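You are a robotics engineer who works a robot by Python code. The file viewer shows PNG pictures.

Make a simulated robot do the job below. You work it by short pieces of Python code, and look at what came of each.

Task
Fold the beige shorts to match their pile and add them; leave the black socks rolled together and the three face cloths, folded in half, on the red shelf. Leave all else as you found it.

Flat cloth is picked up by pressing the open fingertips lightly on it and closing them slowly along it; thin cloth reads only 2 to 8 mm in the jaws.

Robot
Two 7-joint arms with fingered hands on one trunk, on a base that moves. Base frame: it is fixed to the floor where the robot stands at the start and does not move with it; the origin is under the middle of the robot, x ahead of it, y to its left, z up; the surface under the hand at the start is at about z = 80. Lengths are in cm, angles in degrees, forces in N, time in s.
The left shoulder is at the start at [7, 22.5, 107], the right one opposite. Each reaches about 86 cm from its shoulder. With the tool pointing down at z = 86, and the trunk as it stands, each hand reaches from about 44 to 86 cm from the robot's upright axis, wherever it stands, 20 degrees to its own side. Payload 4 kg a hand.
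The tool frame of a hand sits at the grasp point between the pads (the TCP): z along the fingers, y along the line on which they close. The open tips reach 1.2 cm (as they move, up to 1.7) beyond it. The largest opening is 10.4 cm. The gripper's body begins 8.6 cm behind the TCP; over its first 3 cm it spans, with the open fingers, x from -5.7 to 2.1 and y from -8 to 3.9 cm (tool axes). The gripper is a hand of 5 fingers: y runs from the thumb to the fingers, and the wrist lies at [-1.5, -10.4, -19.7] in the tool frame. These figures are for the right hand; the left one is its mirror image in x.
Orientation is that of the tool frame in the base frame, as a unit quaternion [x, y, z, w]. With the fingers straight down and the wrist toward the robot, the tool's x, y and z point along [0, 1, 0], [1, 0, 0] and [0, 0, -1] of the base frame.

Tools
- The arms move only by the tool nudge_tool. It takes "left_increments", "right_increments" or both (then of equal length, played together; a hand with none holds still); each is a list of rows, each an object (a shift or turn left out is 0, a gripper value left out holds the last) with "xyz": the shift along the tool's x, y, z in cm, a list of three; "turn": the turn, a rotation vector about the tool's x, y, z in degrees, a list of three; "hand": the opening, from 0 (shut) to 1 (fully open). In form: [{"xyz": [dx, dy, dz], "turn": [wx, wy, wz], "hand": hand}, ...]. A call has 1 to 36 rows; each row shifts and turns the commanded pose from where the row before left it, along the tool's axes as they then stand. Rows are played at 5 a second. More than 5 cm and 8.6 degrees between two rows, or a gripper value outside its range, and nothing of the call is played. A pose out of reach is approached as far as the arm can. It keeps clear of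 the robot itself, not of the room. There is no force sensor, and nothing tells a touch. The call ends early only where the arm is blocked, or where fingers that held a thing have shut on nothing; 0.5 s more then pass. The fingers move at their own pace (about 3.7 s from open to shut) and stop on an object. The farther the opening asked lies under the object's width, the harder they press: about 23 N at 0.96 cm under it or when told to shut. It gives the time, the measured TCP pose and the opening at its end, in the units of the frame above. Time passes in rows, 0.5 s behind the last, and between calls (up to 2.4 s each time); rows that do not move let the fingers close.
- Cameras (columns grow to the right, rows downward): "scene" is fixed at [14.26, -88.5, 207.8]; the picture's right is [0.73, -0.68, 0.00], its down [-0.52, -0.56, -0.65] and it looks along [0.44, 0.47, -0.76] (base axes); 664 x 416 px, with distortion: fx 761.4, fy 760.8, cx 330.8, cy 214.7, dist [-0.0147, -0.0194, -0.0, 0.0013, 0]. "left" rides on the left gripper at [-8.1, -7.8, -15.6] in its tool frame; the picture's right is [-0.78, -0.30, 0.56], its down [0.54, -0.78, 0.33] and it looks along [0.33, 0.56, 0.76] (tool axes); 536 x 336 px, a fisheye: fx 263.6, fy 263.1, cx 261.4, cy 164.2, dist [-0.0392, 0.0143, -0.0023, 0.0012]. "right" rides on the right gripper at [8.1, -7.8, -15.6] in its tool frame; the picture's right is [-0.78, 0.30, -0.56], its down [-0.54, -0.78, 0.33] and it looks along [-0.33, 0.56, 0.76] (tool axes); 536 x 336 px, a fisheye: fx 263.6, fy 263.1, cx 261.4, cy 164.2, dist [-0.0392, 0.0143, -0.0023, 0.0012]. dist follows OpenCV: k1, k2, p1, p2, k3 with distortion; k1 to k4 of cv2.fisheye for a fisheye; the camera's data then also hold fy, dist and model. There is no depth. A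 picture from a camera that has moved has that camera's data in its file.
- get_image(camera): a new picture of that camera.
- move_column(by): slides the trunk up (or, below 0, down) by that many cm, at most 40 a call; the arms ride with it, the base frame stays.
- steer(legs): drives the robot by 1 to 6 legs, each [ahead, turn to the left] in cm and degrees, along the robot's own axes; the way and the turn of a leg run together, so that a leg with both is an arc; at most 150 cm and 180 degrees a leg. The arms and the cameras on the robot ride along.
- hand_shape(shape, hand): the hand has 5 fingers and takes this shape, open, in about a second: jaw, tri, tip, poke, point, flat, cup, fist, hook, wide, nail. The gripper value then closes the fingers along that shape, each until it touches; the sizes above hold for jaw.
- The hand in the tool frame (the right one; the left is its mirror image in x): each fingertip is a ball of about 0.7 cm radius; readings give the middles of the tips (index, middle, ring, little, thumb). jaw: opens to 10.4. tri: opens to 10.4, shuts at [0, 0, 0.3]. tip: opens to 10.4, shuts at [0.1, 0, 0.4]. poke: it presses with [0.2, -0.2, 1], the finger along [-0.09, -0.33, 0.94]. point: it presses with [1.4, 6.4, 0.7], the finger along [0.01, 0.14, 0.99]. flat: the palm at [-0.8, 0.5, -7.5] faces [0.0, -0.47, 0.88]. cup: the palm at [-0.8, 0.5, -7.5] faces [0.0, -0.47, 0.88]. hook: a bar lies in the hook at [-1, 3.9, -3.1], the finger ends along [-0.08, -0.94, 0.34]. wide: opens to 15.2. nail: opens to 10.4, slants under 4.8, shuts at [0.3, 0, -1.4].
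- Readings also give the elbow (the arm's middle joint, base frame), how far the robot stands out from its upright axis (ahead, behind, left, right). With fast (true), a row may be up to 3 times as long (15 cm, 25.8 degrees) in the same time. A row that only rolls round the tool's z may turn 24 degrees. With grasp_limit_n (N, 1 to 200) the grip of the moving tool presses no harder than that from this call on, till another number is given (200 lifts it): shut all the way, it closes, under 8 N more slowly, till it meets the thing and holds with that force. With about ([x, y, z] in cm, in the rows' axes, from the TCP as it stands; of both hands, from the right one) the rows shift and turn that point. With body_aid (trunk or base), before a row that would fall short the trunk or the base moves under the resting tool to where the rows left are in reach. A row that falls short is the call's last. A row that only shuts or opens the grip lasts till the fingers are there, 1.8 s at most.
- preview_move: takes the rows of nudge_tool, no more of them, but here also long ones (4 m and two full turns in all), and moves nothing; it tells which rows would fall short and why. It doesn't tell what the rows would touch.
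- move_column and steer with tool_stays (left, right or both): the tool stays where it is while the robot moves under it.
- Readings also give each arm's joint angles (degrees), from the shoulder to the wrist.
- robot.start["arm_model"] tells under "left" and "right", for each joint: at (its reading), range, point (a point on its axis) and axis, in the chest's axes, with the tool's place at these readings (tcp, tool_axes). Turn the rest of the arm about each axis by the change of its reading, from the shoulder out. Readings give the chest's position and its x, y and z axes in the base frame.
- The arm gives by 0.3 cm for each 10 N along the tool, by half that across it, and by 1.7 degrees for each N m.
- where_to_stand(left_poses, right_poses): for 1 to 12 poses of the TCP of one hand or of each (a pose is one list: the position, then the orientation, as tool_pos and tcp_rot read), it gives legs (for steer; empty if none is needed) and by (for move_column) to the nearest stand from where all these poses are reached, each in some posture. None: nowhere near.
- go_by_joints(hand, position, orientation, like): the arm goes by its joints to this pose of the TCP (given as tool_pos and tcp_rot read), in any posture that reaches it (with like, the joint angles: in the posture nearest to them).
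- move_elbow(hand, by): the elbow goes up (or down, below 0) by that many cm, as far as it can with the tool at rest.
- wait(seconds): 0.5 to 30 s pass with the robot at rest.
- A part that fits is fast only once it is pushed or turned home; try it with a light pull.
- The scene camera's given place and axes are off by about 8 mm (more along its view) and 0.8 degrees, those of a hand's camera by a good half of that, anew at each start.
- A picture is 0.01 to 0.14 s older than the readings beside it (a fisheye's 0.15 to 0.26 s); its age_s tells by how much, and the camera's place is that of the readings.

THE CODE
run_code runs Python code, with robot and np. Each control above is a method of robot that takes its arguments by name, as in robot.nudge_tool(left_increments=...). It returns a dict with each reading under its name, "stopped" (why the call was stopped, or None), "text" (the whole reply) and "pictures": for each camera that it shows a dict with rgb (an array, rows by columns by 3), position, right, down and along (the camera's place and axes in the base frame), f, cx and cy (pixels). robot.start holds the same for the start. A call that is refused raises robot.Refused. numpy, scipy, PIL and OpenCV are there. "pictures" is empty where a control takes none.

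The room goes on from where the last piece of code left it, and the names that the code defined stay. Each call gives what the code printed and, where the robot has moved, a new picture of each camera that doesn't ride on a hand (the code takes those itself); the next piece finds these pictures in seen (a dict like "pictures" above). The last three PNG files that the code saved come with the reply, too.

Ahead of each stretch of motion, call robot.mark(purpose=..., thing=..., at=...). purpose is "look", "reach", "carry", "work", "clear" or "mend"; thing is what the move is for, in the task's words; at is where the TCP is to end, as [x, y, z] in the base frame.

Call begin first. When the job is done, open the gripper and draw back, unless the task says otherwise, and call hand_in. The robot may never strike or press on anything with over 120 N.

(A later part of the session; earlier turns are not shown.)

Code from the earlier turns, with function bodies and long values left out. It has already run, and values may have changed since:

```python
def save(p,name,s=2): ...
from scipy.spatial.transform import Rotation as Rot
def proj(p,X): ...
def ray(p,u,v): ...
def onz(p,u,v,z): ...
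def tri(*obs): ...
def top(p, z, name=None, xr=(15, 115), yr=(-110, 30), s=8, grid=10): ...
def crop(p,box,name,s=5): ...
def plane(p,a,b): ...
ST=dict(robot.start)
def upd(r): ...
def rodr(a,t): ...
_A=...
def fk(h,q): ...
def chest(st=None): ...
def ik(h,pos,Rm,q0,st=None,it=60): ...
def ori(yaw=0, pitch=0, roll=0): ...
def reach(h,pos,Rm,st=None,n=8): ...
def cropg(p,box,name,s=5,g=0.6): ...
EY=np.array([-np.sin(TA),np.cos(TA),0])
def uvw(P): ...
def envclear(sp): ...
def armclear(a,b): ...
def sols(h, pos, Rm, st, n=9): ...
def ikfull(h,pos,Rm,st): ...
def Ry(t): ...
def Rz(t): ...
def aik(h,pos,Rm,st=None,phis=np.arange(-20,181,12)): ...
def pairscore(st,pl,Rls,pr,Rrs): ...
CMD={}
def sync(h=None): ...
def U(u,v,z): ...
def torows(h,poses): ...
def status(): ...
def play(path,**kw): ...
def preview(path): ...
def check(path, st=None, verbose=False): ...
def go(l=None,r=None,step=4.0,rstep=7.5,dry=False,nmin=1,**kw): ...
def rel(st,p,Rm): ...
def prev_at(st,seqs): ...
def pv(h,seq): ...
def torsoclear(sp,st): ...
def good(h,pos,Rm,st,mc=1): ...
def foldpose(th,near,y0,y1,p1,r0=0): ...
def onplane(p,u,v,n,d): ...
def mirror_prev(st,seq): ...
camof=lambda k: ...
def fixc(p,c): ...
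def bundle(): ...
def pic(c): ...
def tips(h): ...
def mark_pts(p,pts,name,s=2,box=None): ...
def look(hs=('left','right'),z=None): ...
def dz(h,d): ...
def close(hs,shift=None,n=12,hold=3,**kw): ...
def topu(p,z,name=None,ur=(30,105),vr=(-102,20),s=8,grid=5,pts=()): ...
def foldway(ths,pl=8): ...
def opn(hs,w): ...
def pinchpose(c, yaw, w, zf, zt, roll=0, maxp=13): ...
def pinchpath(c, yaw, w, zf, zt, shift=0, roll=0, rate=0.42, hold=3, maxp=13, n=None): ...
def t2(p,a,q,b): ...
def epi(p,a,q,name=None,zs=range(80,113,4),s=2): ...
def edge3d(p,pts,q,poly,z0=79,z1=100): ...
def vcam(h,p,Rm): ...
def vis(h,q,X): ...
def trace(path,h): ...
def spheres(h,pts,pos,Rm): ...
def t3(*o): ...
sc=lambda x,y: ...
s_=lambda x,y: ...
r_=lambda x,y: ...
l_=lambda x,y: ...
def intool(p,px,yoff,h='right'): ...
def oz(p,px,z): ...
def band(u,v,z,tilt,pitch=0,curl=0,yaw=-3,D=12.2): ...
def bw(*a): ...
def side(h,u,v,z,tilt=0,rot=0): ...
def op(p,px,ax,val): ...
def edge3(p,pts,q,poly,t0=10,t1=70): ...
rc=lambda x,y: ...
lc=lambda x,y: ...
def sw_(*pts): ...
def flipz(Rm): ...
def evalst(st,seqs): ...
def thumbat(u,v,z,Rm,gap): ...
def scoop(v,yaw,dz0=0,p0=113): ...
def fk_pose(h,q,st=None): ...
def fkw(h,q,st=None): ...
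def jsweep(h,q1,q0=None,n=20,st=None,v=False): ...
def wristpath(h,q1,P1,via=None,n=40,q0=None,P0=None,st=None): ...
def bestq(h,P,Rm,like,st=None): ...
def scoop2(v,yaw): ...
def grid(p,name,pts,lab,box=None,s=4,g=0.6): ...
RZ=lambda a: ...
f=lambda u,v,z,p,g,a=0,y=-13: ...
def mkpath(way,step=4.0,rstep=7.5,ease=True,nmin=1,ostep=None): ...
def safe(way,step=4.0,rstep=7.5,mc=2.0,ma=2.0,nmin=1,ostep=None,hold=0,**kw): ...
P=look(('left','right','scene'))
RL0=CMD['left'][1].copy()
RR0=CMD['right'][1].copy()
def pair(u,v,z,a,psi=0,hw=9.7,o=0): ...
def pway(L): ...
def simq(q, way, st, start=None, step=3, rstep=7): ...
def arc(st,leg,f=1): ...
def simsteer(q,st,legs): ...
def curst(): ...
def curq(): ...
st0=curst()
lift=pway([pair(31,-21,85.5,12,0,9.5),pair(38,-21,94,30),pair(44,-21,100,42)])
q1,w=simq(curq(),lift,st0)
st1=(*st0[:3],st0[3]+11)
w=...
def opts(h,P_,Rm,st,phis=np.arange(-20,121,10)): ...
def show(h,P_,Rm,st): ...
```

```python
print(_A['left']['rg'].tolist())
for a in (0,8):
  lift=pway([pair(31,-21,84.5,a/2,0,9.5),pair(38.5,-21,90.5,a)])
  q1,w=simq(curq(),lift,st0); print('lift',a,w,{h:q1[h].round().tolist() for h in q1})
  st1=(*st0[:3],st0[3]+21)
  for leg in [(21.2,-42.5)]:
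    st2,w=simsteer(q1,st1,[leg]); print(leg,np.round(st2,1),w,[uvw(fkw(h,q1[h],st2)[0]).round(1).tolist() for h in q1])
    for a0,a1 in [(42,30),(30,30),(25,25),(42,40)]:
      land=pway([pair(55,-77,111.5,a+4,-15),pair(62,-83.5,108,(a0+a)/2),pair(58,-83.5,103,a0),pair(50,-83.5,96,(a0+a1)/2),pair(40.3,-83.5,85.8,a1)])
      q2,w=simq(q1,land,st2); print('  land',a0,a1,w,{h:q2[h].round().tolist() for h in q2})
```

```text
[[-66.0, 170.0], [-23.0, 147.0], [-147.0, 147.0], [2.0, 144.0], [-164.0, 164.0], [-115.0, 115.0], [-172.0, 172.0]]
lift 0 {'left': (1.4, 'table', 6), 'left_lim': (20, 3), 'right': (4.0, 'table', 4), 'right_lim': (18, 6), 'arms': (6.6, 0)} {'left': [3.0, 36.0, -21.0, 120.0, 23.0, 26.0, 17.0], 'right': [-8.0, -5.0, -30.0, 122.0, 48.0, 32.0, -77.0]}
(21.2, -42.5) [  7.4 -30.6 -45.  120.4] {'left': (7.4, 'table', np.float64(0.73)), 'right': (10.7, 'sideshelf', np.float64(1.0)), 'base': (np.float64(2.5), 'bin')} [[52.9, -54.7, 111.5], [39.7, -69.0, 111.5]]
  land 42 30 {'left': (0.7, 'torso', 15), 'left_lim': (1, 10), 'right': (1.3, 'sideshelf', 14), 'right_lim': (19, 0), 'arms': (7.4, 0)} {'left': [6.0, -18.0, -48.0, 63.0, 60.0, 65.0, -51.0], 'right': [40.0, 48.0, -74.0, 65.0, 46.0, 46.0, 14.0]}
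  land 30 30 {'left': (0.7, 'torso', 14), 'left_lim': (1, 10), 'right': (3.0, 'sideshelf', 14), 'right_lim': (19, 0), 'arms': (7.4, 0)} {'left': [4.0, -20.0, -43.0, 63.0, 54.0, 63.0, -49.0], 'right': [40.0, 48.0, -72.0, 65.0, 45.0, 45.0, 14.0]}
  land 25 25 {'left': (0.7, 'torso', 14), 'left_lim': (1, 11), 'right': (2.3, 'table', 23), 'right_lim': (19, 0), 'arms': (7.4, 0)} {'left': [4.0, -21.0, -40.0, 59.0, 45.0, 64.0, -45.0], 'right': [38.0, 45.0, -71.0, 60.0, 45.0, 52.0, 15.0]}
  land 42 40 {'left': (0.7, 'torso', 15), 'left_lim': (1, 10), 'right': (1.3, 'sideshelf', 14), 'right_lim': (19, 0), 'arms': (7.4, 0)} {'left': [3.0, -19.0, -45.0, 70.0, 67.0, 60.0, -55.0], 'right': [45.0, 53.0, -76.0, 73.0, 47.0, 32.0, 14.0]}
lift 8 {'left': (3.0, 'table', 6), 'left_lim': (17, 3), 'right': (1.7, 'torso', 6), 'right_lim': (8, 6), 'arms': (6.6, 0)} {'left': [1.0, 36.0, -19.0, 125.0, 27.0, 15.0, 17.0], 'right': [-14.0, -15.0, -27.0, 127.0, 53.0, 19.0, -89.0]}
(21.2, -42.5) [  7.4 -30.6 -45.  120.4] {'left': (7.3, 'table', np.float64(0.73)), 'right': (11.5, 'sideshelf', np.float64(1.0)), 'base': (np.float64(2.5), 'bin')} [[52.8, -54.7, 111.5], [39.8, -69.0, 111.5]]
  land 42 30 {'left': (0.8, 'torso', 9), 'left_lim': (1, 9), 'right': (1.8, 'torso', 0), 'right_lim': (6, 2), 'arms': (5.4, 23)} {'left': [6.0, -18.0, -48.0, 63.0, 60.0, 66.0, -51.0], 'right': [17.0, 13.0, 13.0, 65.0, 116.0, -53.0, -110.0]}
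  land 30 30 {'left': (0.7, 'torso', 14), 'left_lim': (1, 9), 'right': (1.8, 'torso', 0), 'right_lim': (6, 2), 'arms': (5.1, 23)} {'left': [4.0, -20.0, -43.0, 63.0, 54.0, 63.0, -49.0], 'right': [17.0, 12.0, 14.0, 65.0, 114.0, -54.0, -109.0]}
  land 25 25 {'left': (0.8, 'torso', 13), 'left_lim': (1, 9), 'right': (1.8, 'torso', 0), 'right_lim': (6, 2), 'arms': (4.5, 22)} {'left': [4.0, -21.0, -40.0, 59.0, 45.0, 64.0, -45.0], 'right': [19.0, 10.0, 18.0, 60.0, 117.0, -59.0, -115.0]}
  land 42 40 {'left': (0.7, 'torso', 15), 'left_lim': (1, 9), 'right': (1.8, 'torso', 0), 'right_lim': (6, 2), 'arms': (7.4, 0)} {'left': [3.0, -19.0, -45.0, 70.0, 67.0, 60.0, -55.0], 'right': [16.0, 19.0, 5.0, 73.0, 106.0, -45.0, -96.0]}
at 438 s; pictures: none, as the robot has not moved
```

```python
def simelbow(h,q,st,by):
    x,Rr_,pts=fkw(h,q,st); z0=pts[3][2]; q=np.array(q,float); c,C=chest(st)
    for k in range(300):
        x2,R2,p2,axs=fk(h,q); J=np.vstack([np.cross(axs,x2-p2).T,20*axs.T]); n=np.linalg.svd(J)[2][-1]
        z=lambda qq: fkw(h,qq,st)[2][3][2]
        if (z(q+n)-z(q))*by<0: n=-n
        q,_,_=ik(h,x,Rr_,q+n*1.5,st)
        if abs(z(q)-z0)>=abs(by): break
    return q
lift=pway([pair(30.5,-21,84.5,0,0,9.5),pair(37,-21,91.5,0)])
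q1,w=simq(curq(),lift,st0); print('lift',w,{h:q1[h].round().tolist() for h in q1})
for up in (18,21):
  st1=(*st0[:3],st0[3]+up)
  for leg in [(21.2,-42.5),(21,-49),(23,-46)]:
    st2,w=simsteer(q1,st1,[leg]); print(up,leg,np.round(st2,1),w)
    for eb in (5,9):
      qq=dict(q1); qq['left']=simelbow('left',q1['left'],st2,eb)
      for a0,a1 in [(30,30)]:
        land=pway([pair(55,-77,111.5,4,-15),pair(61,-83.5,108,15),pair(57,-83.5,103,a0),pair(50,-83.5,96,(a0+a1)/2),pair(40.3,-83.5,85.8,a1)])
        q2,w=simq(qq,land,st2); print('  land',eb,w,{h:q2[h].round().tolist() for h in q2})
```

```text
lift {'left': (3.2, 'table', 6), 'left_lim': (19, 3), 'right': (3.7, 'torso', 6), 'right_lim': (18, 4), 'arms': (6.6, 0)} {'left': [1.0, 37.0, -20.0, 124.0, 24.0, 24.0, 16.0], 'right': [-10.0, -5.0, -31.0, 125.0, 48.0, 31.0, -79.0]}
18 (21.2, -42.5) [  7.4 -30.6 -45.  117.4] {'left': (4.5, 'table', np.float64(0.73)), 'right': (12.9, 'sideshelf', np.float64(1.0)), 'base': (np.float64(2.5), 'bin')}
  land 5 {'left': (-0.6, 'table', 6), 'left_lim': (1, 12), 'right': (3.0, 'table', 23), 'right_lim': (18, 0), 'arms': (7.4, 0)} {'left': [3.0, -19.0, -46.0, 70.0, 59.0, 61.0, -56.0], 'right': [42.0, 52.0, -74.0, 71.0, 49.0, 42.0, 12.0]}
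  land 9 {'left': (0.4, 'table', 18), 'left_lim': (10, 23), 'right': (3.0, 'table', 23), 'right_lim': (18, 0), 'arms': (7.4, 0)} {'left': [11.0, -13.0, -58.0, 70.0, 74.0, 70.0, -60.0], 'right': [42.0, 52.0, -74.0, 71.0, 49.0, 42.0, 12.0]}
18 (21, -49) [  6.6 -31.5 -51.5 117.4] {'left': (4.5, 'table', np.float64(0.73)), 'right': (12.9, 'sideshelf', np.float64(1.0)), 'base': (np.float64(1.5), 'bin')}
  land 5 {'left': (-1.1, 'table', 7), 'left_lim': (1, 12), 'right': (3.0, 'table', 23), 'right_lim': (16, 1), 'arms': (7.3, 1)} {'left': [-1.0, -16.0, -38.0, 78.0, 57.0, 59.0, -56.0], 'right': [49.0, 42.0, -80.0, 66.0, 47.0, 41.0, 14.0]}
  land 9 {'left': (-0.6, 'table', 20), 'left_lim': (17, 23), 'right': (3.0, 'table', 23), 'right_lim': (16, 1), 'arms': (7.3, 1)} {'left': [10.0, -6.0, -56.0, 78.0, 79.0, 74.0, -63.0], 'right': [49.0, 42.0, -80.0, 66.0, 47.0, 41.0, 14.0]}
18 (23, -46) [  8.6 -31.9 -48.5 117.4] {'left': (4.5, 'table', np.float64(0.73)), 'right': (12.5, 'sideshelf', np.float64(1.0)), 'base': (np.float64(1.5), 'bin')}
  land 5 {'left': (-1.2, 'table', 6), 'left_lim': (1, 11), 'right': (3.0, 'table', 22), 'right_lim': (17, 0), 'arms': (7.3, 2)} {'left': [-1.0, -17.0, -44.0, 75.0, 57.0, 61.0, -57.0], 'right': [44.0, 50.0, -77.0, 73.0, 49.0, 41.0, 11.0]}
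  land 9 {'left': (-0.6, 'table', 19), 'left_lim': (14, 21), 'right': (3.0, 'table', 22), 'right_lim': (17, 0), 'arms': (7.3, 2)} {'left': [9.0, -9.0, -58.0, 75.0, 76.0, 73.0, -62.0], 'right': [44.0, 50.0, -77.0, 73.0, 49.0, 41.0, 11.0]}
21 (21.2, -42.5) [  7.4 -30.6 -45.  120.4] {'left': (7.5, 'table', np.float64(0.73)), 'right': (10.9, 'sideshelf', np.float64(1.0)), 'base': (np.float64(2.5), 'bin')}
  land 5 {'left': (0.7, 'torso', 14), 'left_lim': (1, 13), 'right': (3.0, 'sideshelf', 14), 'right_lim': (18, 0), 'arms': (7.4, 0)} {'left': [4.0, -20.0, -43.0, 63.0, 54.0, 63.0, -49.0], 'right': [40.0, 48.0, -73.0, 65.0, 45.0, 45.0, 14.0]}
  land 9 {'left': (1.6, 'torso', 23), 'left_lim': (9, 22), 'right': (3.0, 'sideshelf', 14), 'right_lim': (18, 0), 'arms': (7.4, 0)} {'left': [10.0, -14.0, -56.0, 63.0, 70.0, 71.0, -53.0], 'right': [40.0, 48.0, -73.0, 65.0, 45.0, 45.0, 14.0]}
21 (21, -49) [  6.6 -31.5 -51.5 120.4] {'left': (7.5, 'table', np.float64(0.73)), 'right': (10.4, 'sideshelf', np.float64(1.0)), 'base': (np.float64(1.5), 'bin')}
  land 5 {'left': (0.8, 'torso', 13), 'left_lim': (1, 13), 'right': (2.9, 'sideshelf', 13), 'right_lim': (18, 0), 'arms': (7.3, 1)} {'left': [-1.0, -17.0, -36.0, 71.0, 52.0, 60.0, -50.0], 'right': [46.0, 39.0, -79.0, 60.0, 44.0, 44.0, 16.0]}
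  land 9 {'left': (2.2, 'table', 23), 'left_lim': (16, 23), 'right': (2.9, 'sideshelf', 13), 'right_lim': (18, 0), 'arms': (7.3, 1)} {'left': [9.0, -7.0, -54.0, 71.0, 75.0, 74.0, -57.0], 'right': [46.0, 39.0, -79.0, 60.0, 44.0, 44.0, 16.0]}
21 (23, -46) [  8.6 -31.9 -48.5 120.4] {'left': (7.5, 'table', np.float64(0.73)), 'right': (10.4, 'sideshelf', np.float64(1.0)), 'base': (np.float64(1.5), 'bin')}
  land 5 {'left': (0.7, 'torso', 12), 'left_lim': (1, 12), 'right': (2.7, 'sideshelf', 13), 'right_lim': (18, 0), 'arms': (7.3, 2)} {'left': [-1.0, -18.0, -41.0, 68.0, 52.0, 63.0, -50.0], 'right': [42.0, 46.0, -75.0, 66.0, 46.0, 45.0, 13.0]}
  land 9 {'left': (2.2, 'table', 22), 'left_lim': (12, 22), 'right': (2.7, 'sideshelf', 13), 'right_lim': (18, 0), 'arms': (7.3, 2)} {'left': [8.0, -11.0, -56.0, 68.0, 72.0, 73.0, -56.0], 'right': [42.0, 46.0, -75.0, 66.0, 46.0, 45.0, 13.0]}
at 438 s; pictures: none, as the robot has not moved
```

```python
robot.mark(purpose='carry',thing='beige shorts',at=[float(x) for x in U(37,-30.7,112.5)])
ok=safe(lift,2.5,6)
if ok:
    upd(robot.move_column(by=21)); sync(); status()
P=look(('left','right','scene'))
```

```text
(7, {'left': (3.2, 'table', 6), 'right': (5.2, 'table', 4), 'arms': (6.5, 0)}, {'left': [-1.0, 19.0, 73.0], 'right': [-10.0, -41.0, 67.0]})
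left [ 36.31 -13.36  91.51] err [-0.04 -0.11  0.01] 0.3 w 0.0 elbow [-0.5, 19.0, 72.8] q [1.0, 37.0, -20.0, 124.0, 24.0, 24.0, 16.0]
right [ 35.41 -32.56  91.54] err [0.1  0.07 0.04] 0.4 w 0.0 elbow [-4.9, -47.8, 66.5] q [-2.0, 7.0, -40.0, 126.0, 67.0, 44.0, -94.0]
base [-11.58, -22.29, -2.5] chest [-11.47, -22.41, 99.45] t 440.6
left [ 36.31 -13.34 112.35] err [0. 0. 0.] 0.0 w 0.0 elbow [-0.6, 19.2, 93.8] q [1.0, 37.0, -20.0, 124.0, 24.0, 25.0, 16.0]
right [ 35.4  -32.58 112.43] err [0. 0. 0.] 0.0 w 0.0 elbow [-4.9, -48.0, 87.5] q [-2.0, 7.0, -40.0, 126.0, 67.0, 45.0, -94.0]
base [-11.58, -22.29, -2.5] chest [-11.43, -22.4, 120.44] t 443.8
at 445 s; pictures: scene, a.png, b.png, c.png
```

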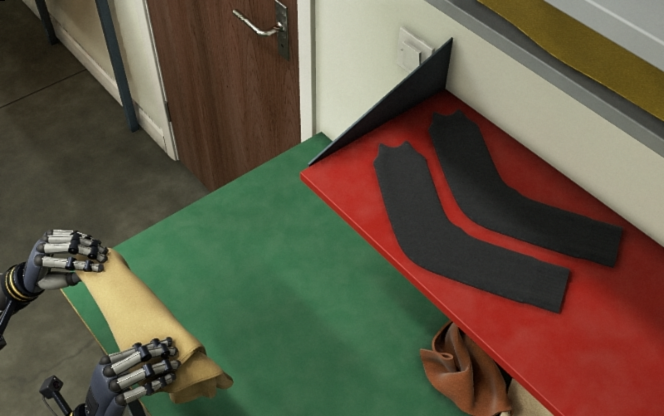

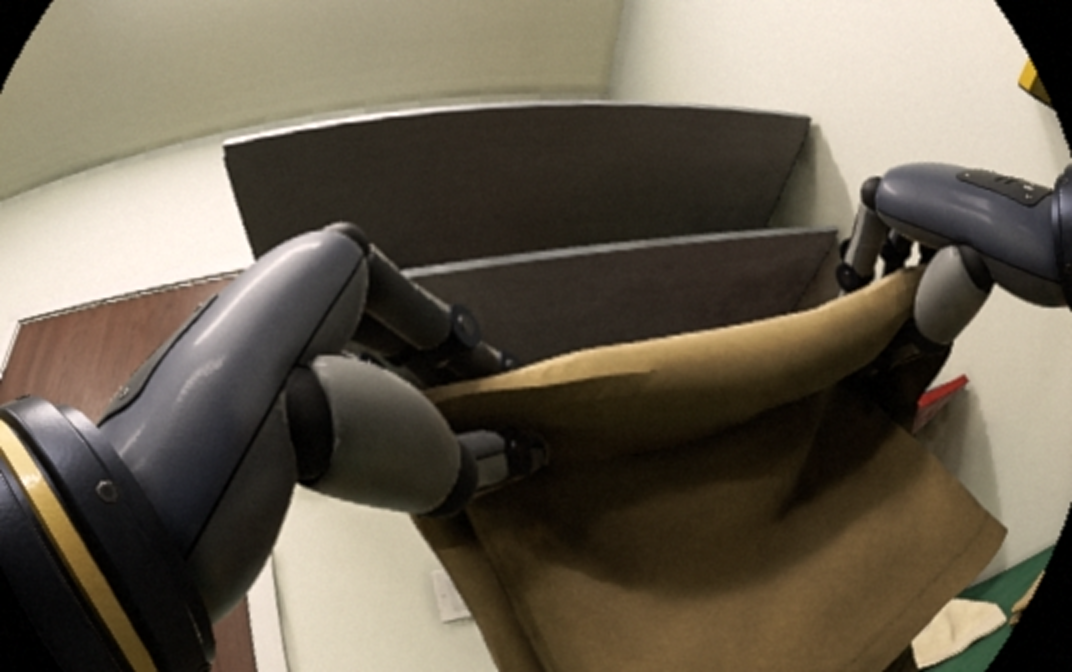

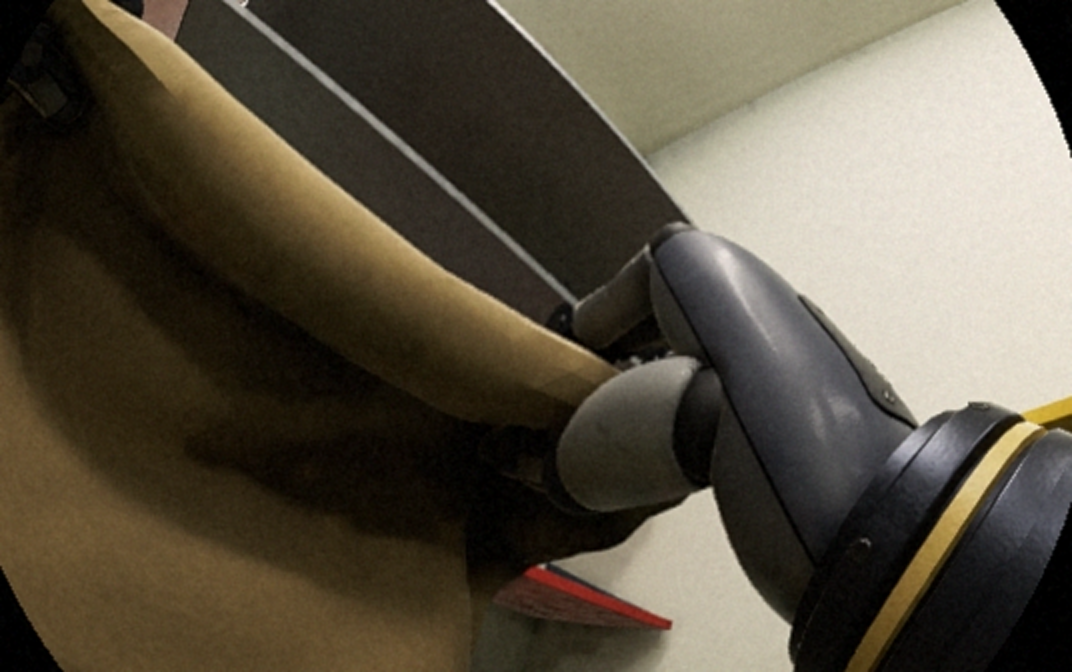

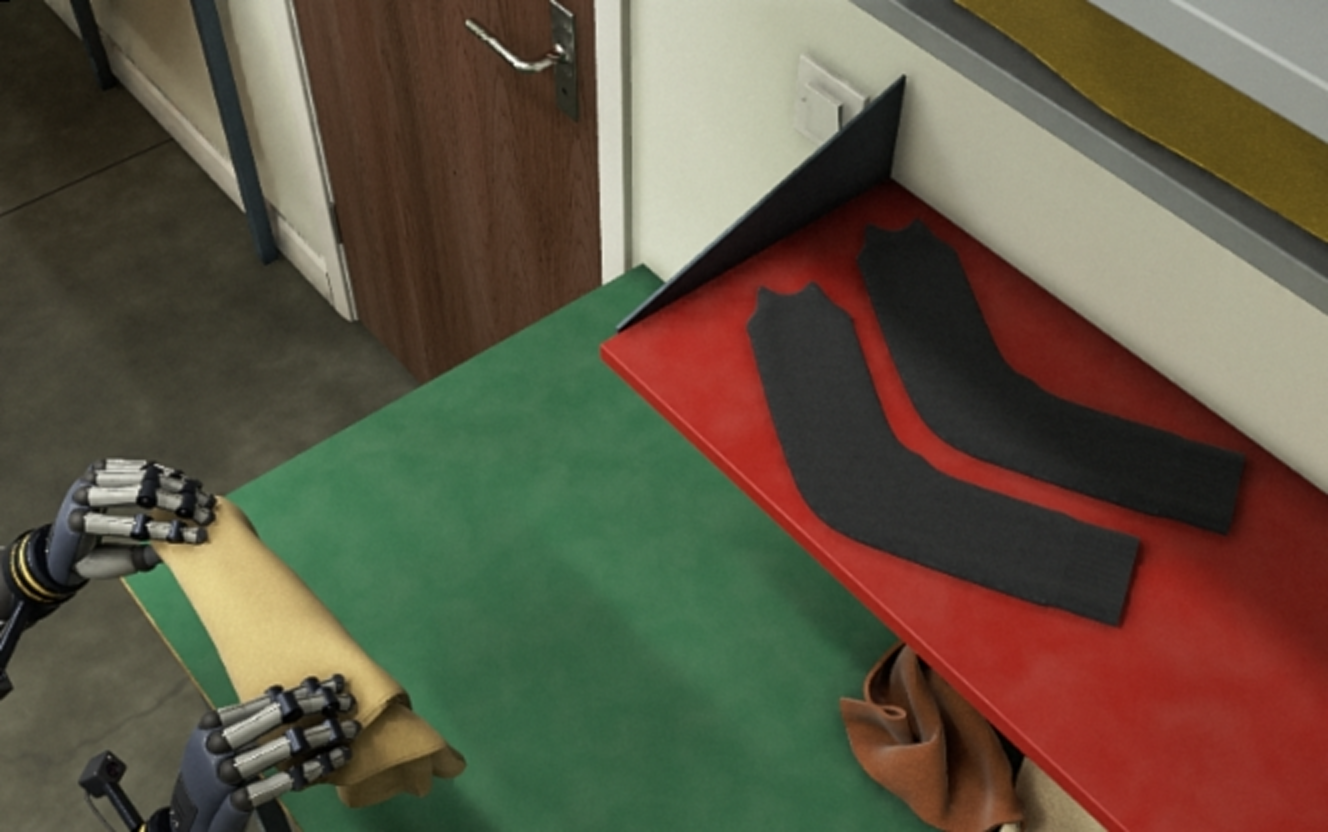

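```python
P=look(('left','right','scene'))
cropg(P['scene'],(60,220,260,416),'a.png',5,0.8); cropg(P['left'],(200,120,536,336),'b.png',4,0.55); cropg(P['right'],(0,100,380,336),'c.png',3,0.45)
q1=curq(); st1=curst()
for leg in [(20.8,-46)]:
    st2,w=simsteer(q1,st1,[leg]); print(leg,np.round(st2,1),w)
    for eb in (10,):
      qq=dict(q1); qq['left']=simelbow('left',q1['left'],st2,eb)
      for a0,a1 in [(30,30),(25,33),(15,33)]:
        land=pway([pair(55,-77,111.5,2,-15),pair(61,-83.5,108,10),pair(57,-83.5,103,a0),pair(50,-83.5,96,(a0+a1)/2),pair(40.3,-83.5,85.8,a1)])
        q2,w=simq(qq,land,st2); print('  land',eb,w,{h:q2[h].round().tolist() for h in q2})
```

```text
(20.8, -46) [  6.7 -31.  -48.5 120.4] {'left': (7.6, 'table', np.float64(0.73)), 'right': (9.8, 'sideshelf', np.float64(1.0)), 'base': (np.float64(2.0), 'bin')}
  land 10 {'left': (2.2, 'table', 23), 'left_lim': (14, 23), 'right': (2.8, 'sideshelf', 14), 'right_lim': (19, 0), 'arms': (7.4, 0)} {'left': [12.0, -9.0, -59.0, 67.0, 77.0, 75.0, -56.0], 'right': [46.0, 43.0, -80.0, 61.0, 48.0, 46.0, 14.0]}
  land 10 {'left': (2.4, 'torso', 23), 'left_lim': (14, 23), 'right': (3.2, 'side', 12), 'right_lim': (19, 0), 'arms': (7.4, 0)} {'left': [12.0, -9.0, -58.0, 69.0, 79.0, 74.0, -57.0], 'right': [47.0, 44.0, -80.0, 64.0, 48.0, 42.0, 14.0]}
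  land 10 {'left': (2.4, 'torso', 23), 'left_lim': (14, 23), 'right': (3.2, 'side', 12), 'right_lim': (19, 0), 'arms': (7.4, 0)} {'left': [12.0, -9.0, -58.0, 69.0, 79.0, 74.0, -57.0], 'right': [47.0, 44.0, -80.0, 64.0, 48.0, 42.0, 14.0]}
at 447 s; pictures: a.png, b.png, c.png
```

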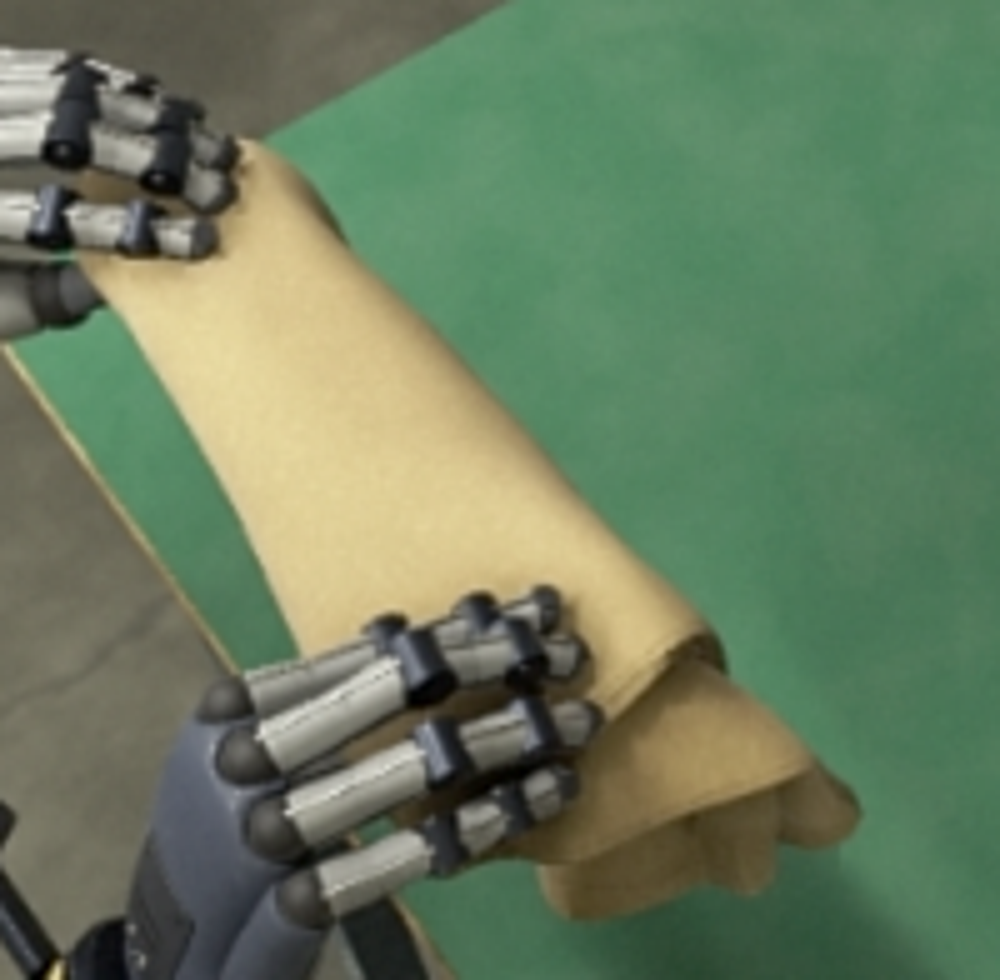

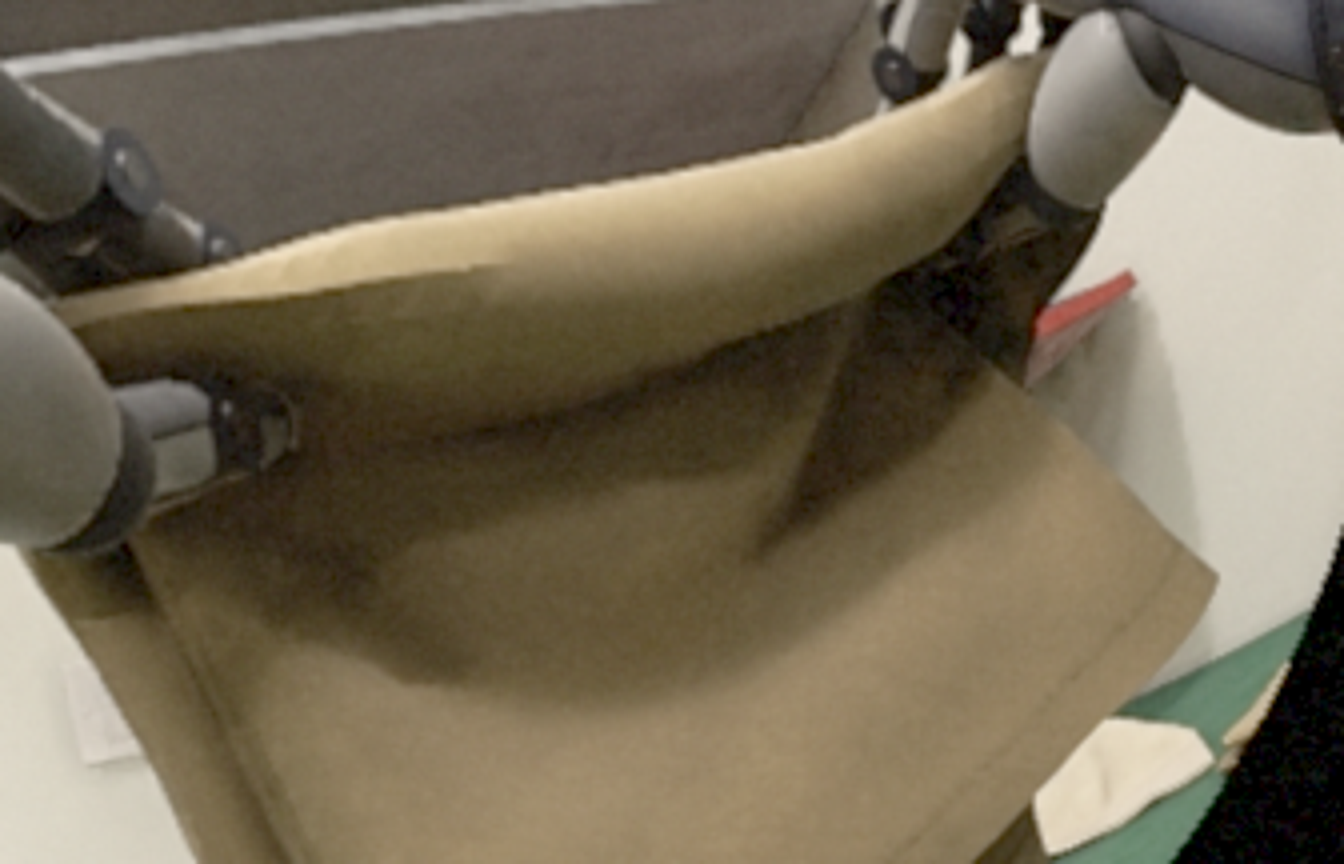

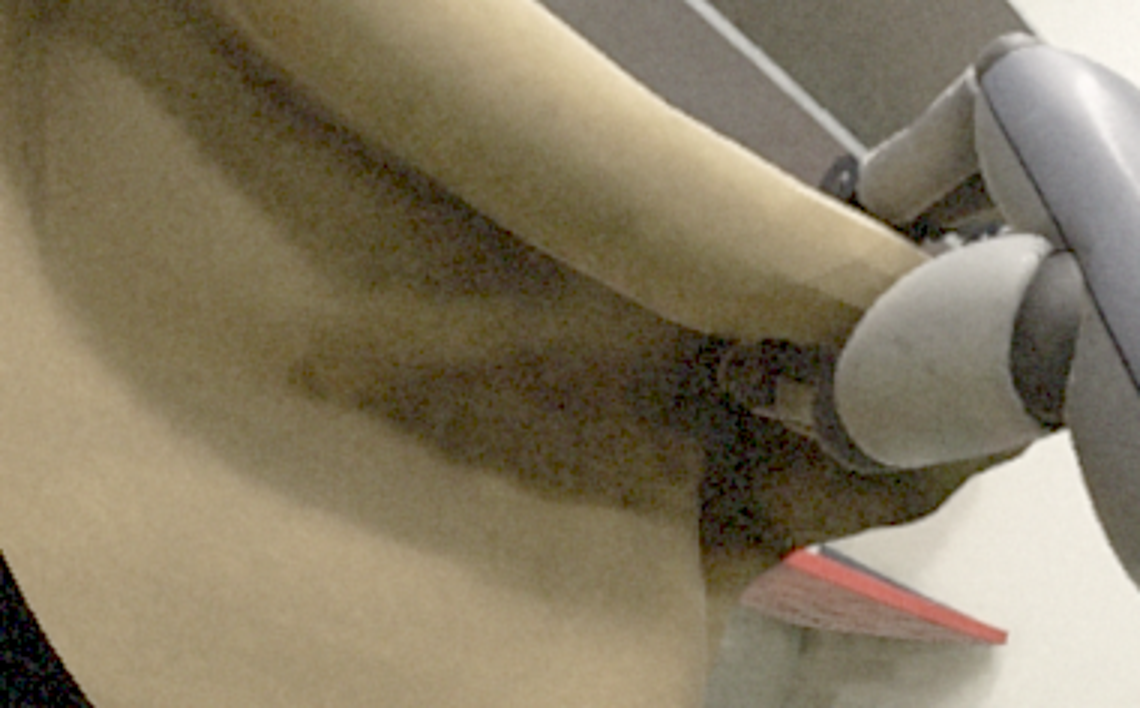

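```python
robot.mark(purpose='carry',thing='beige shorts',at=[float(x) for x in U(40.3,-92.2,85.8)])
r=upd(robot.steer(legs=[[20.8,-46]])); print(r['stopped']); sync(); status()
if not r['stopped']:
    r=upd(robot.move_elbow(hand='left',by=10)); print(r['stopped']); sync(); status()
P=look(('left','right','scene'))
for h in ('left','right'): print(h,uvw(CMD[h][0]).round(1))
```

```text
None
left [ 46.72 -59.42 112.5 ] err [0. 0. 0.] 0.0 w 0.0 elbow [44.8, -10.4, 93.9] q [1.0, 38.0, -20.0, 124.0, 24.0, 24.0, 16.0]
right [ 32.15 -72.06 112.52] err [0. 0. 0.] 0.0 w 0.0 elbow [-6.8, -53.6, 87.5] q [-2.0, 7.0, -40.0, 126.0, 67.0, 44.0, -94.0]
base [7.17, -31.41, -48.3] chest [7.15, -31.2, 120.44] t 449.3
None
left [ 46.75 -59.54 112.49] err [0. 0. 0.] 0.0 w 0.0 elbow [54.9, -10.1, 104.0] q [24.0, 58.0, -54.0, 124.0, 67.0, 45.0, -19.0]
right [ 32.17 -72.16 112.49] err [0. 0. 0.] 0.0 w 0.0 elbow [-6.8, -53.6, 87.5] q [-2.0, 7.0, -40.0, 126.0, 67.0, 44.0, -94.0]
base [7.17, -31.41, -48.3] chest [7.18, -31.28, 120.44] t 450.9
left [ 49.9 -57.  112.5]
right [ 36.  -70.3 112.5]
at 452 s; pictures: scene, a.png, b.png, c.png
```

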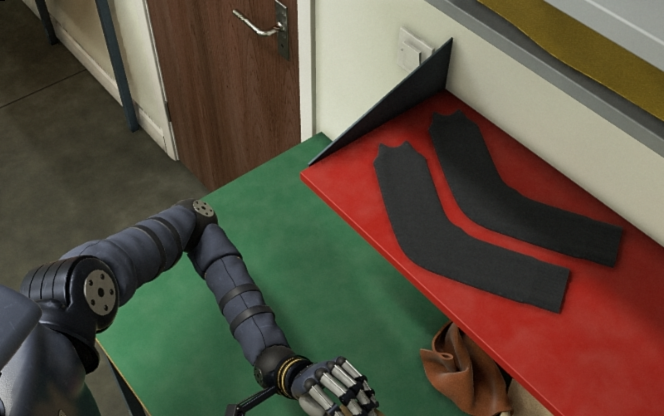

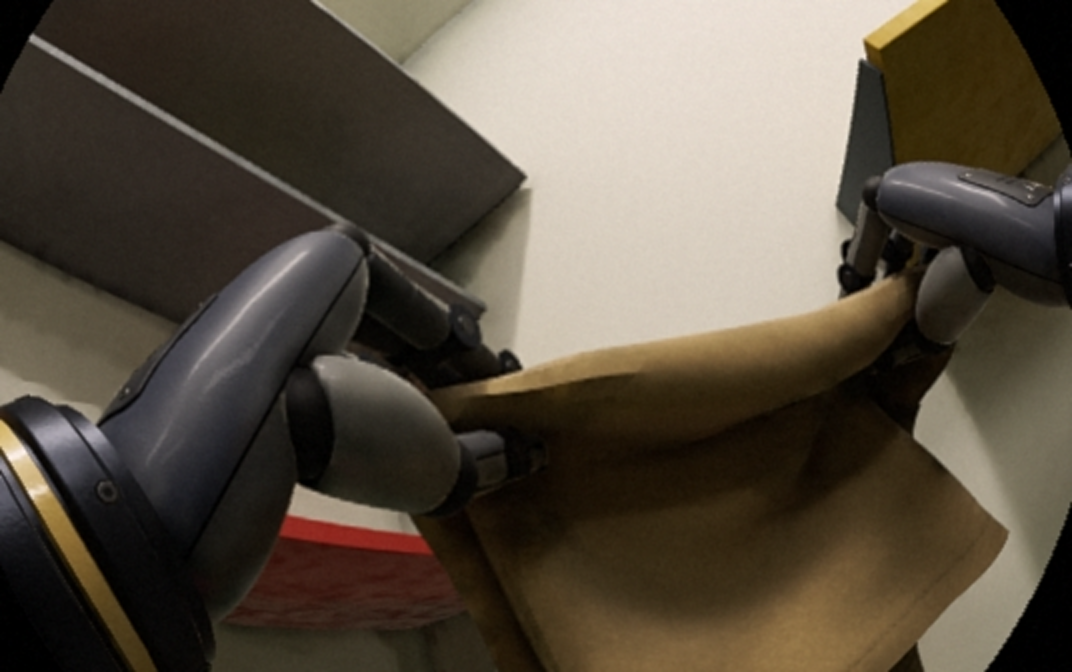

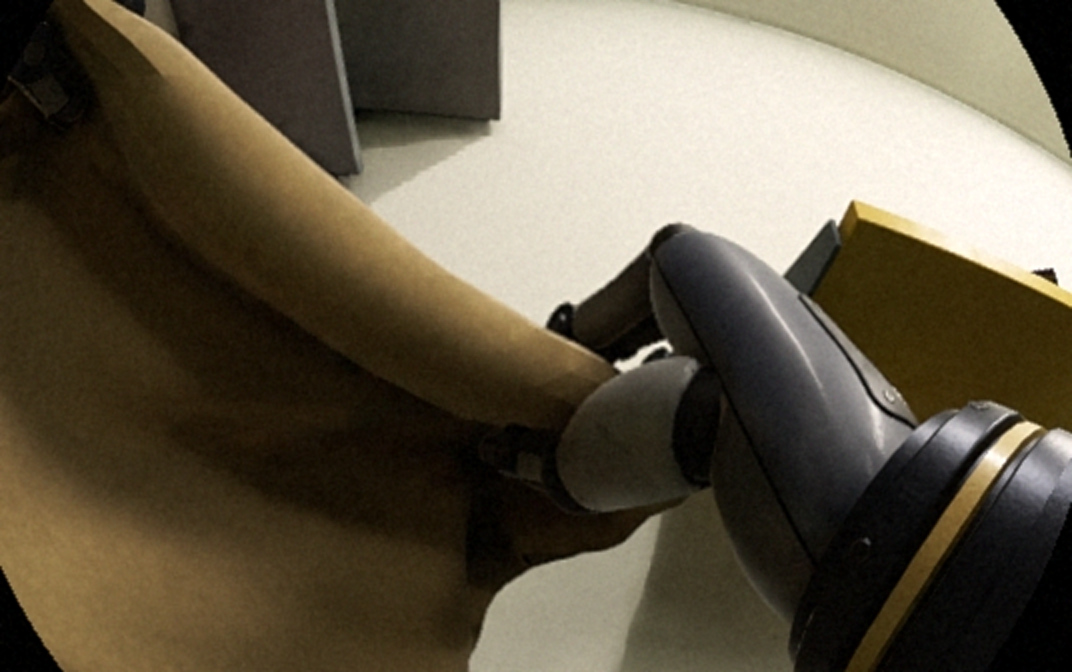

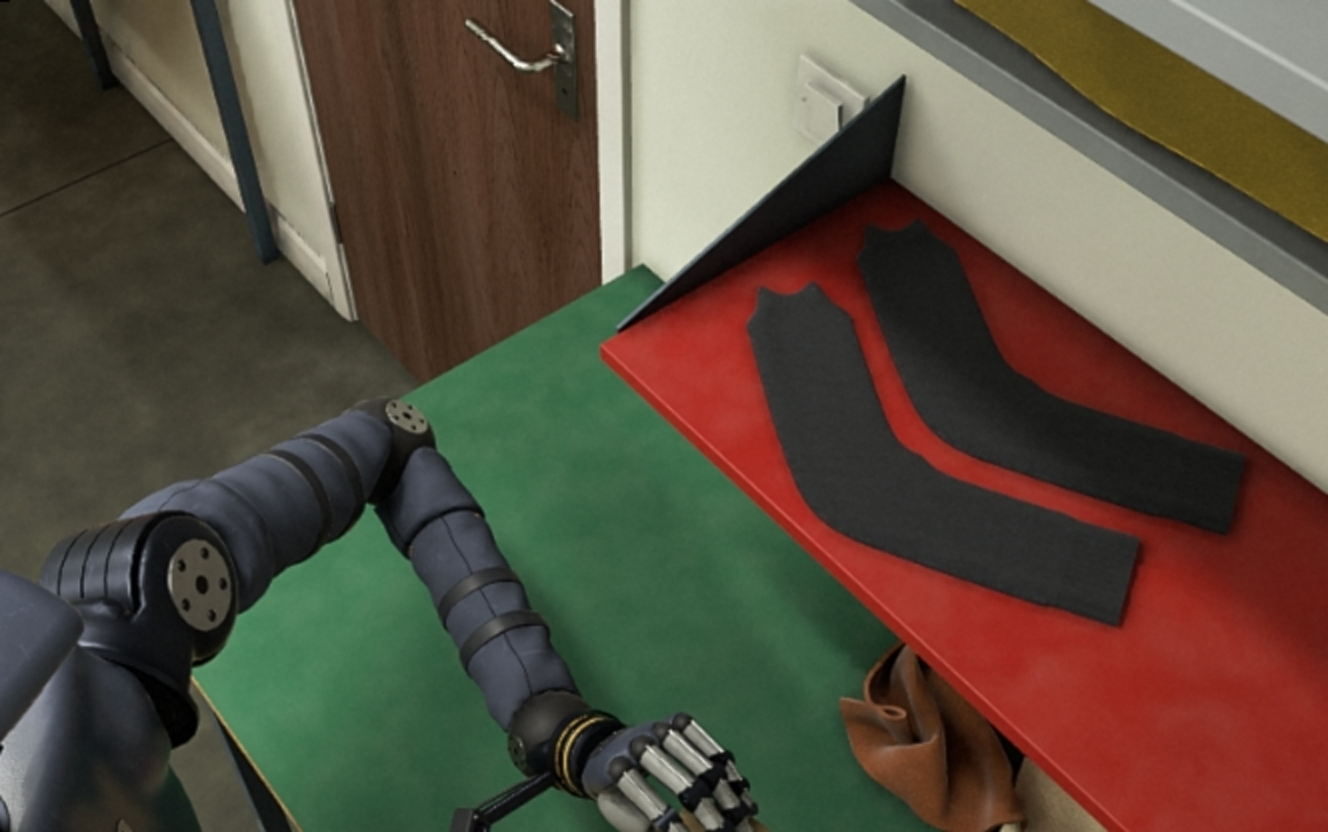

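```python
way=pway([pair(49,-70,112.3,2,-28),pair(56,-78,111.5,10,-11),pair(60.5,-82.5,109,25)])
q2,w=simq(curq(),way,curst()); print(w)
ok=safe(way,2.5,5)
P=look(('left','right','scene'))
```

```text
{'left': (6.4, 'table', 11), 'left_lim': (20, 0), 'right': (2.0, 'sideshelf', 12), 'right_lim': (19, 0), 'arms': (7.3, 0)}
(15, {'left': (6.5, 'table', 12), 'right': (1.9, 'sideshelf', 14), 'arms': (7.3, 0)}, {'left': [43.0, -32.0, 93.0], 'right': [5.0, -81.0, 111.0]})
NOT PLAYED: tight
at 453 s; pictures: scene, a.png, b.png, c.png
```

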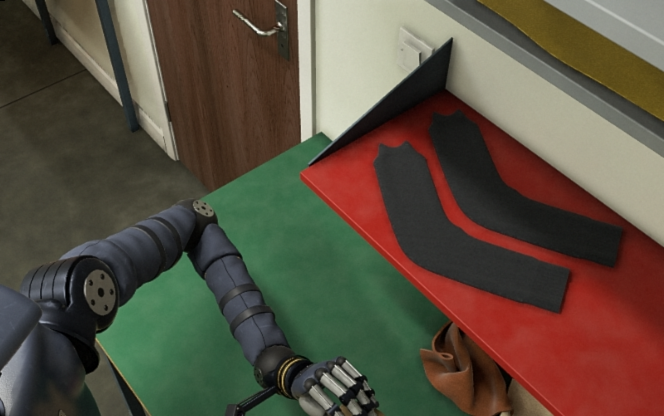

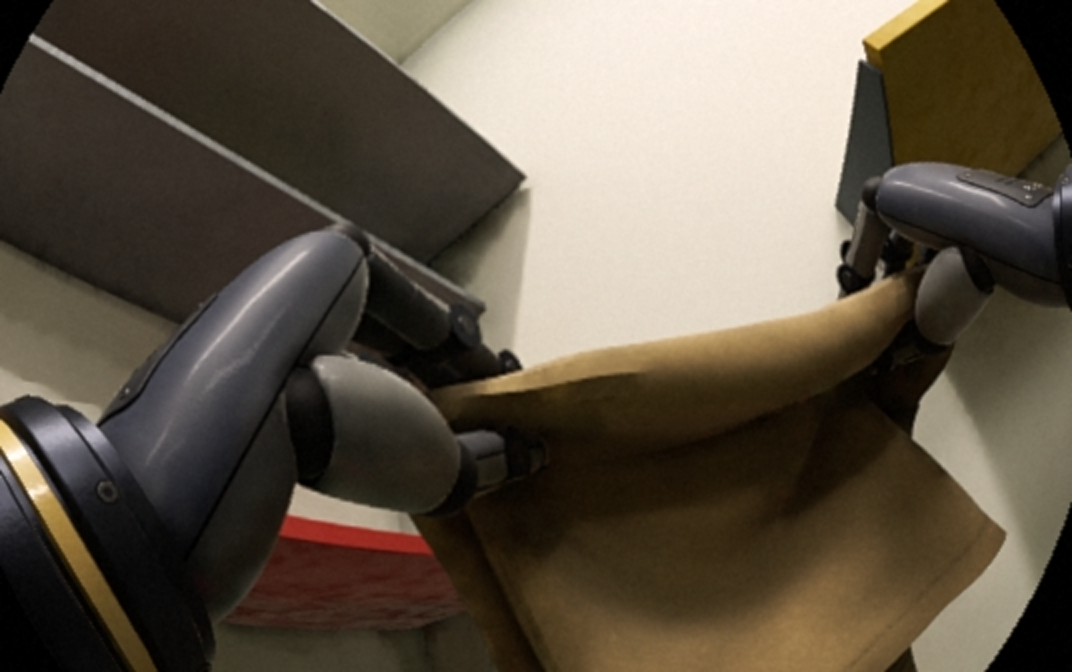

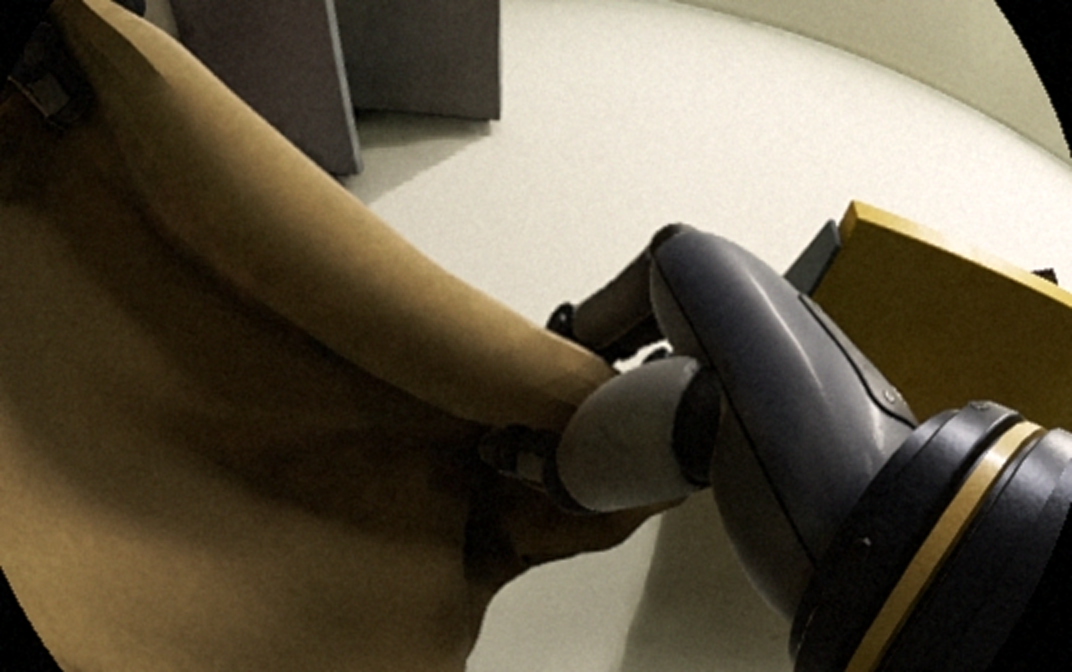

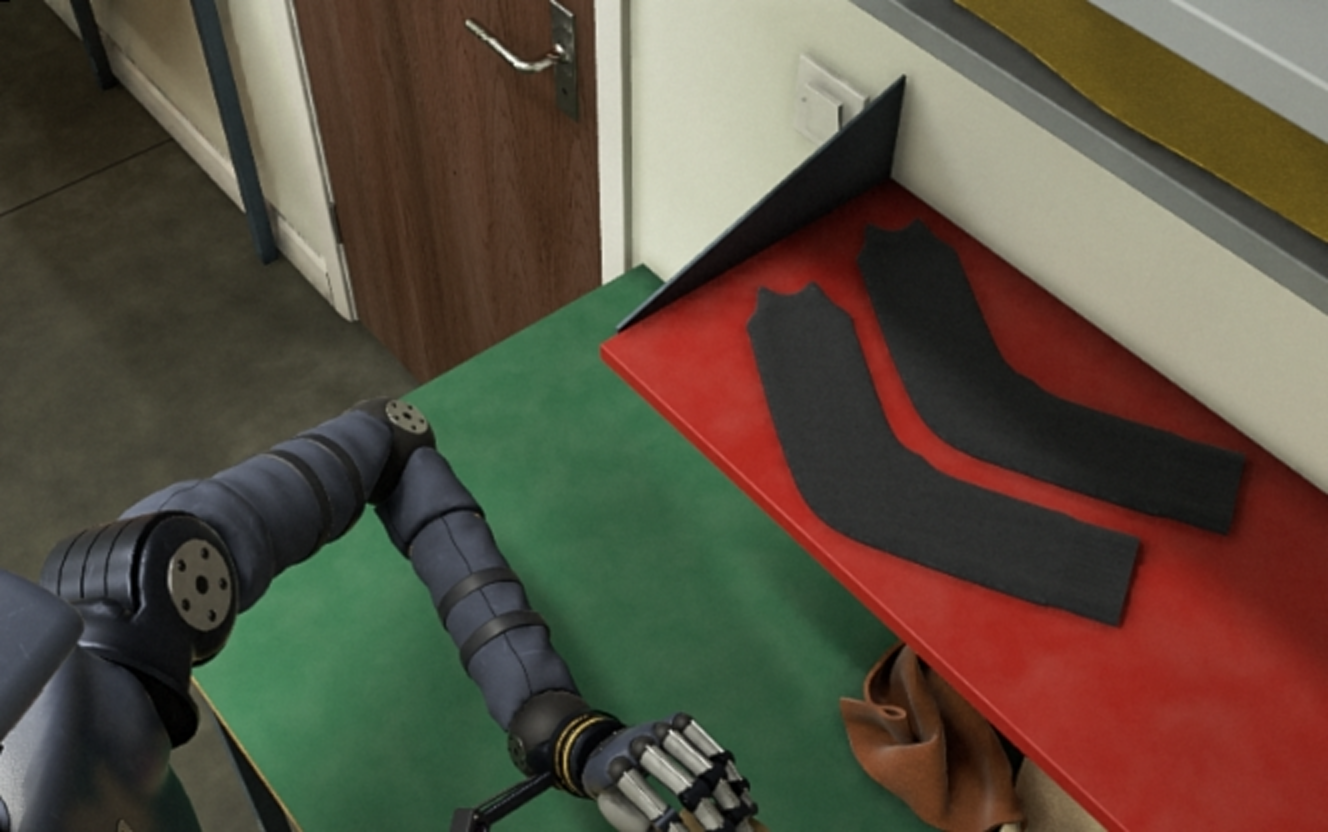

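```python
way=pway([pair(49,-70,112.0,2,-28),pair(55,-77,110.5,8,-13)])
ok=safe(way,2.5,5,mc=3)
for eb in (0,-5,-10):
    qq=curq()
    if eb: qq['right']=simelbow('right',qq['right'],curst(),eb)
    land=pway([pair(60.5,-82.5,107.5,20),pair(57.5,-82.5,103,24),pair(50,-82.5,95.5,28),pair(40.3,-82.5,85.8,33)])
    q2,w=simq(qq,land,curst()); print('  land',eb,w,{h:q2[h].round().tolist() for h in q2})
```

```text
(11, {'left': (7.3, 'table', 10), 'right': (5.4, 'sideshelf', 10), 'arms': (7.3, 0)}, {'left': [48.0, -23.0, 94.0], 'right': [-1.0, -75.0, 97.0]})
left [ 53.41 -70.53 110.51] err [-0.1  -0.03  0.01] 0.4 w 0.0 elbow [47.9, -23.2, 93.6] q [25.0, 26.0, -46.0, 111.0, 97.0, 45.0, -74.0]
right [ 48.15 -89.06 110.48] err [ 0.01  0.08 -0.02] 0.3 w 0.0 elbow [-1.1, -74.7, 97.3] q [38.0, 24.0, -43.0, 87.0, 72.0, 25.0, -37.0]
base [7.17, -31.41, -48.3] chest [7.16, -31.27, 120.41] t 455.4
  land 0 {'left': (2.5, 'table', 12), 'left_lim': (16, 14), 'right': (3.0, 'sideshelf', 4), 'right_lim': (47, 0), 'arms': (7.4, 0)} {'left': [12.0, -7.0, -61.0, 72.0, 82.0, 76.0, -58.0], 'right': [46.0, 46.0, -82.0, 69.0, 52.0, 41.0, 9.0]}
  land -5 {'left': (2.5, 'table', 12), 'left_lim': (16, 14), 'right': (3.3, 'table', 14), 'right_lim': (31, 0), 'arms': (7.4, 0)} {'left': [12.0, -7.0, -61.0, 72.0, 82.0, 76.0, -58.0], 'right': [25.0, 37.0, -39.0, 69.0, -0.0, 33.0, 39.0]}
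  land -10 {'left': (2.5, 'table', 12), 'left_lim': (16, 14), 'right': (3.3, 'table', 14), 'right_lim': (21, 0), 'arms': (7.4, 0)} {'left': [12.0, -7.0, -61.0, 72.0, 82.0, 76.0, -58.0], 'right': [17.0, 21.0, -8.0, 69.0, -49.0, 40.0, 67.0]}
at 456 s; pictures: scene
```

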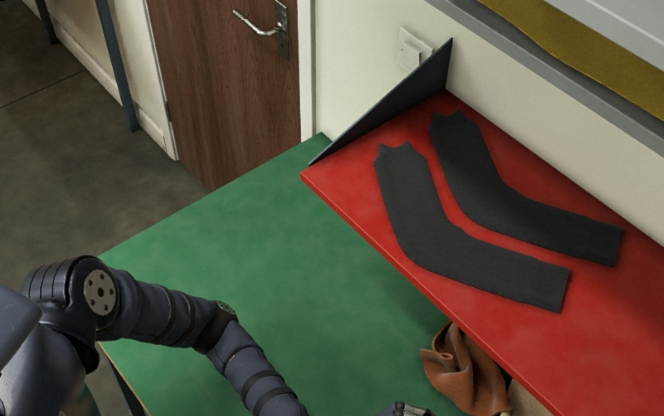

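```python
ok=safe(pway([pair(60.3,-82.5,107.5,20)]),2.0,4,mc=2.7)
robot.wait(seconds=0.5) if False else None
P=look(('left','right','scene'))
cropg(P['left'],(150,120,536,336),'c.png',3,0.55)
```

```text
(7, {'left': (6.1, 'table', 4), 'right': (2.8, 'sideshelf', 6), 'arms': (7.3, 1)}, {'left': [43.0, -31.0, 92.0], 'right': [5.0, -80.0, 109.0]})
left [ 56.29 -75.93 107.5 ] err [-0.05 -0.02  0.  ] 0.4 w 0.0 elbow [43.0, -31.4, 92.3] q [28.0, 10.0, -43.0, 97.0, 102.0, 54.0, -83.0]
right [ 55.33 -95.14 107.43] err [ 0.02  0.14 -0.07] 0.2 w 0.0 elbow [5.3, -80.4, 108.4] q [66.0, 23.0, -75.0, 54.0, 54.0, 30.0, 13.0]
base [7.17, -31.41, -48.3] chest [7.16, -31.28, 120.41] t 459.6
at 460 s; pictures: scene, a.png, b.png, c.png
```

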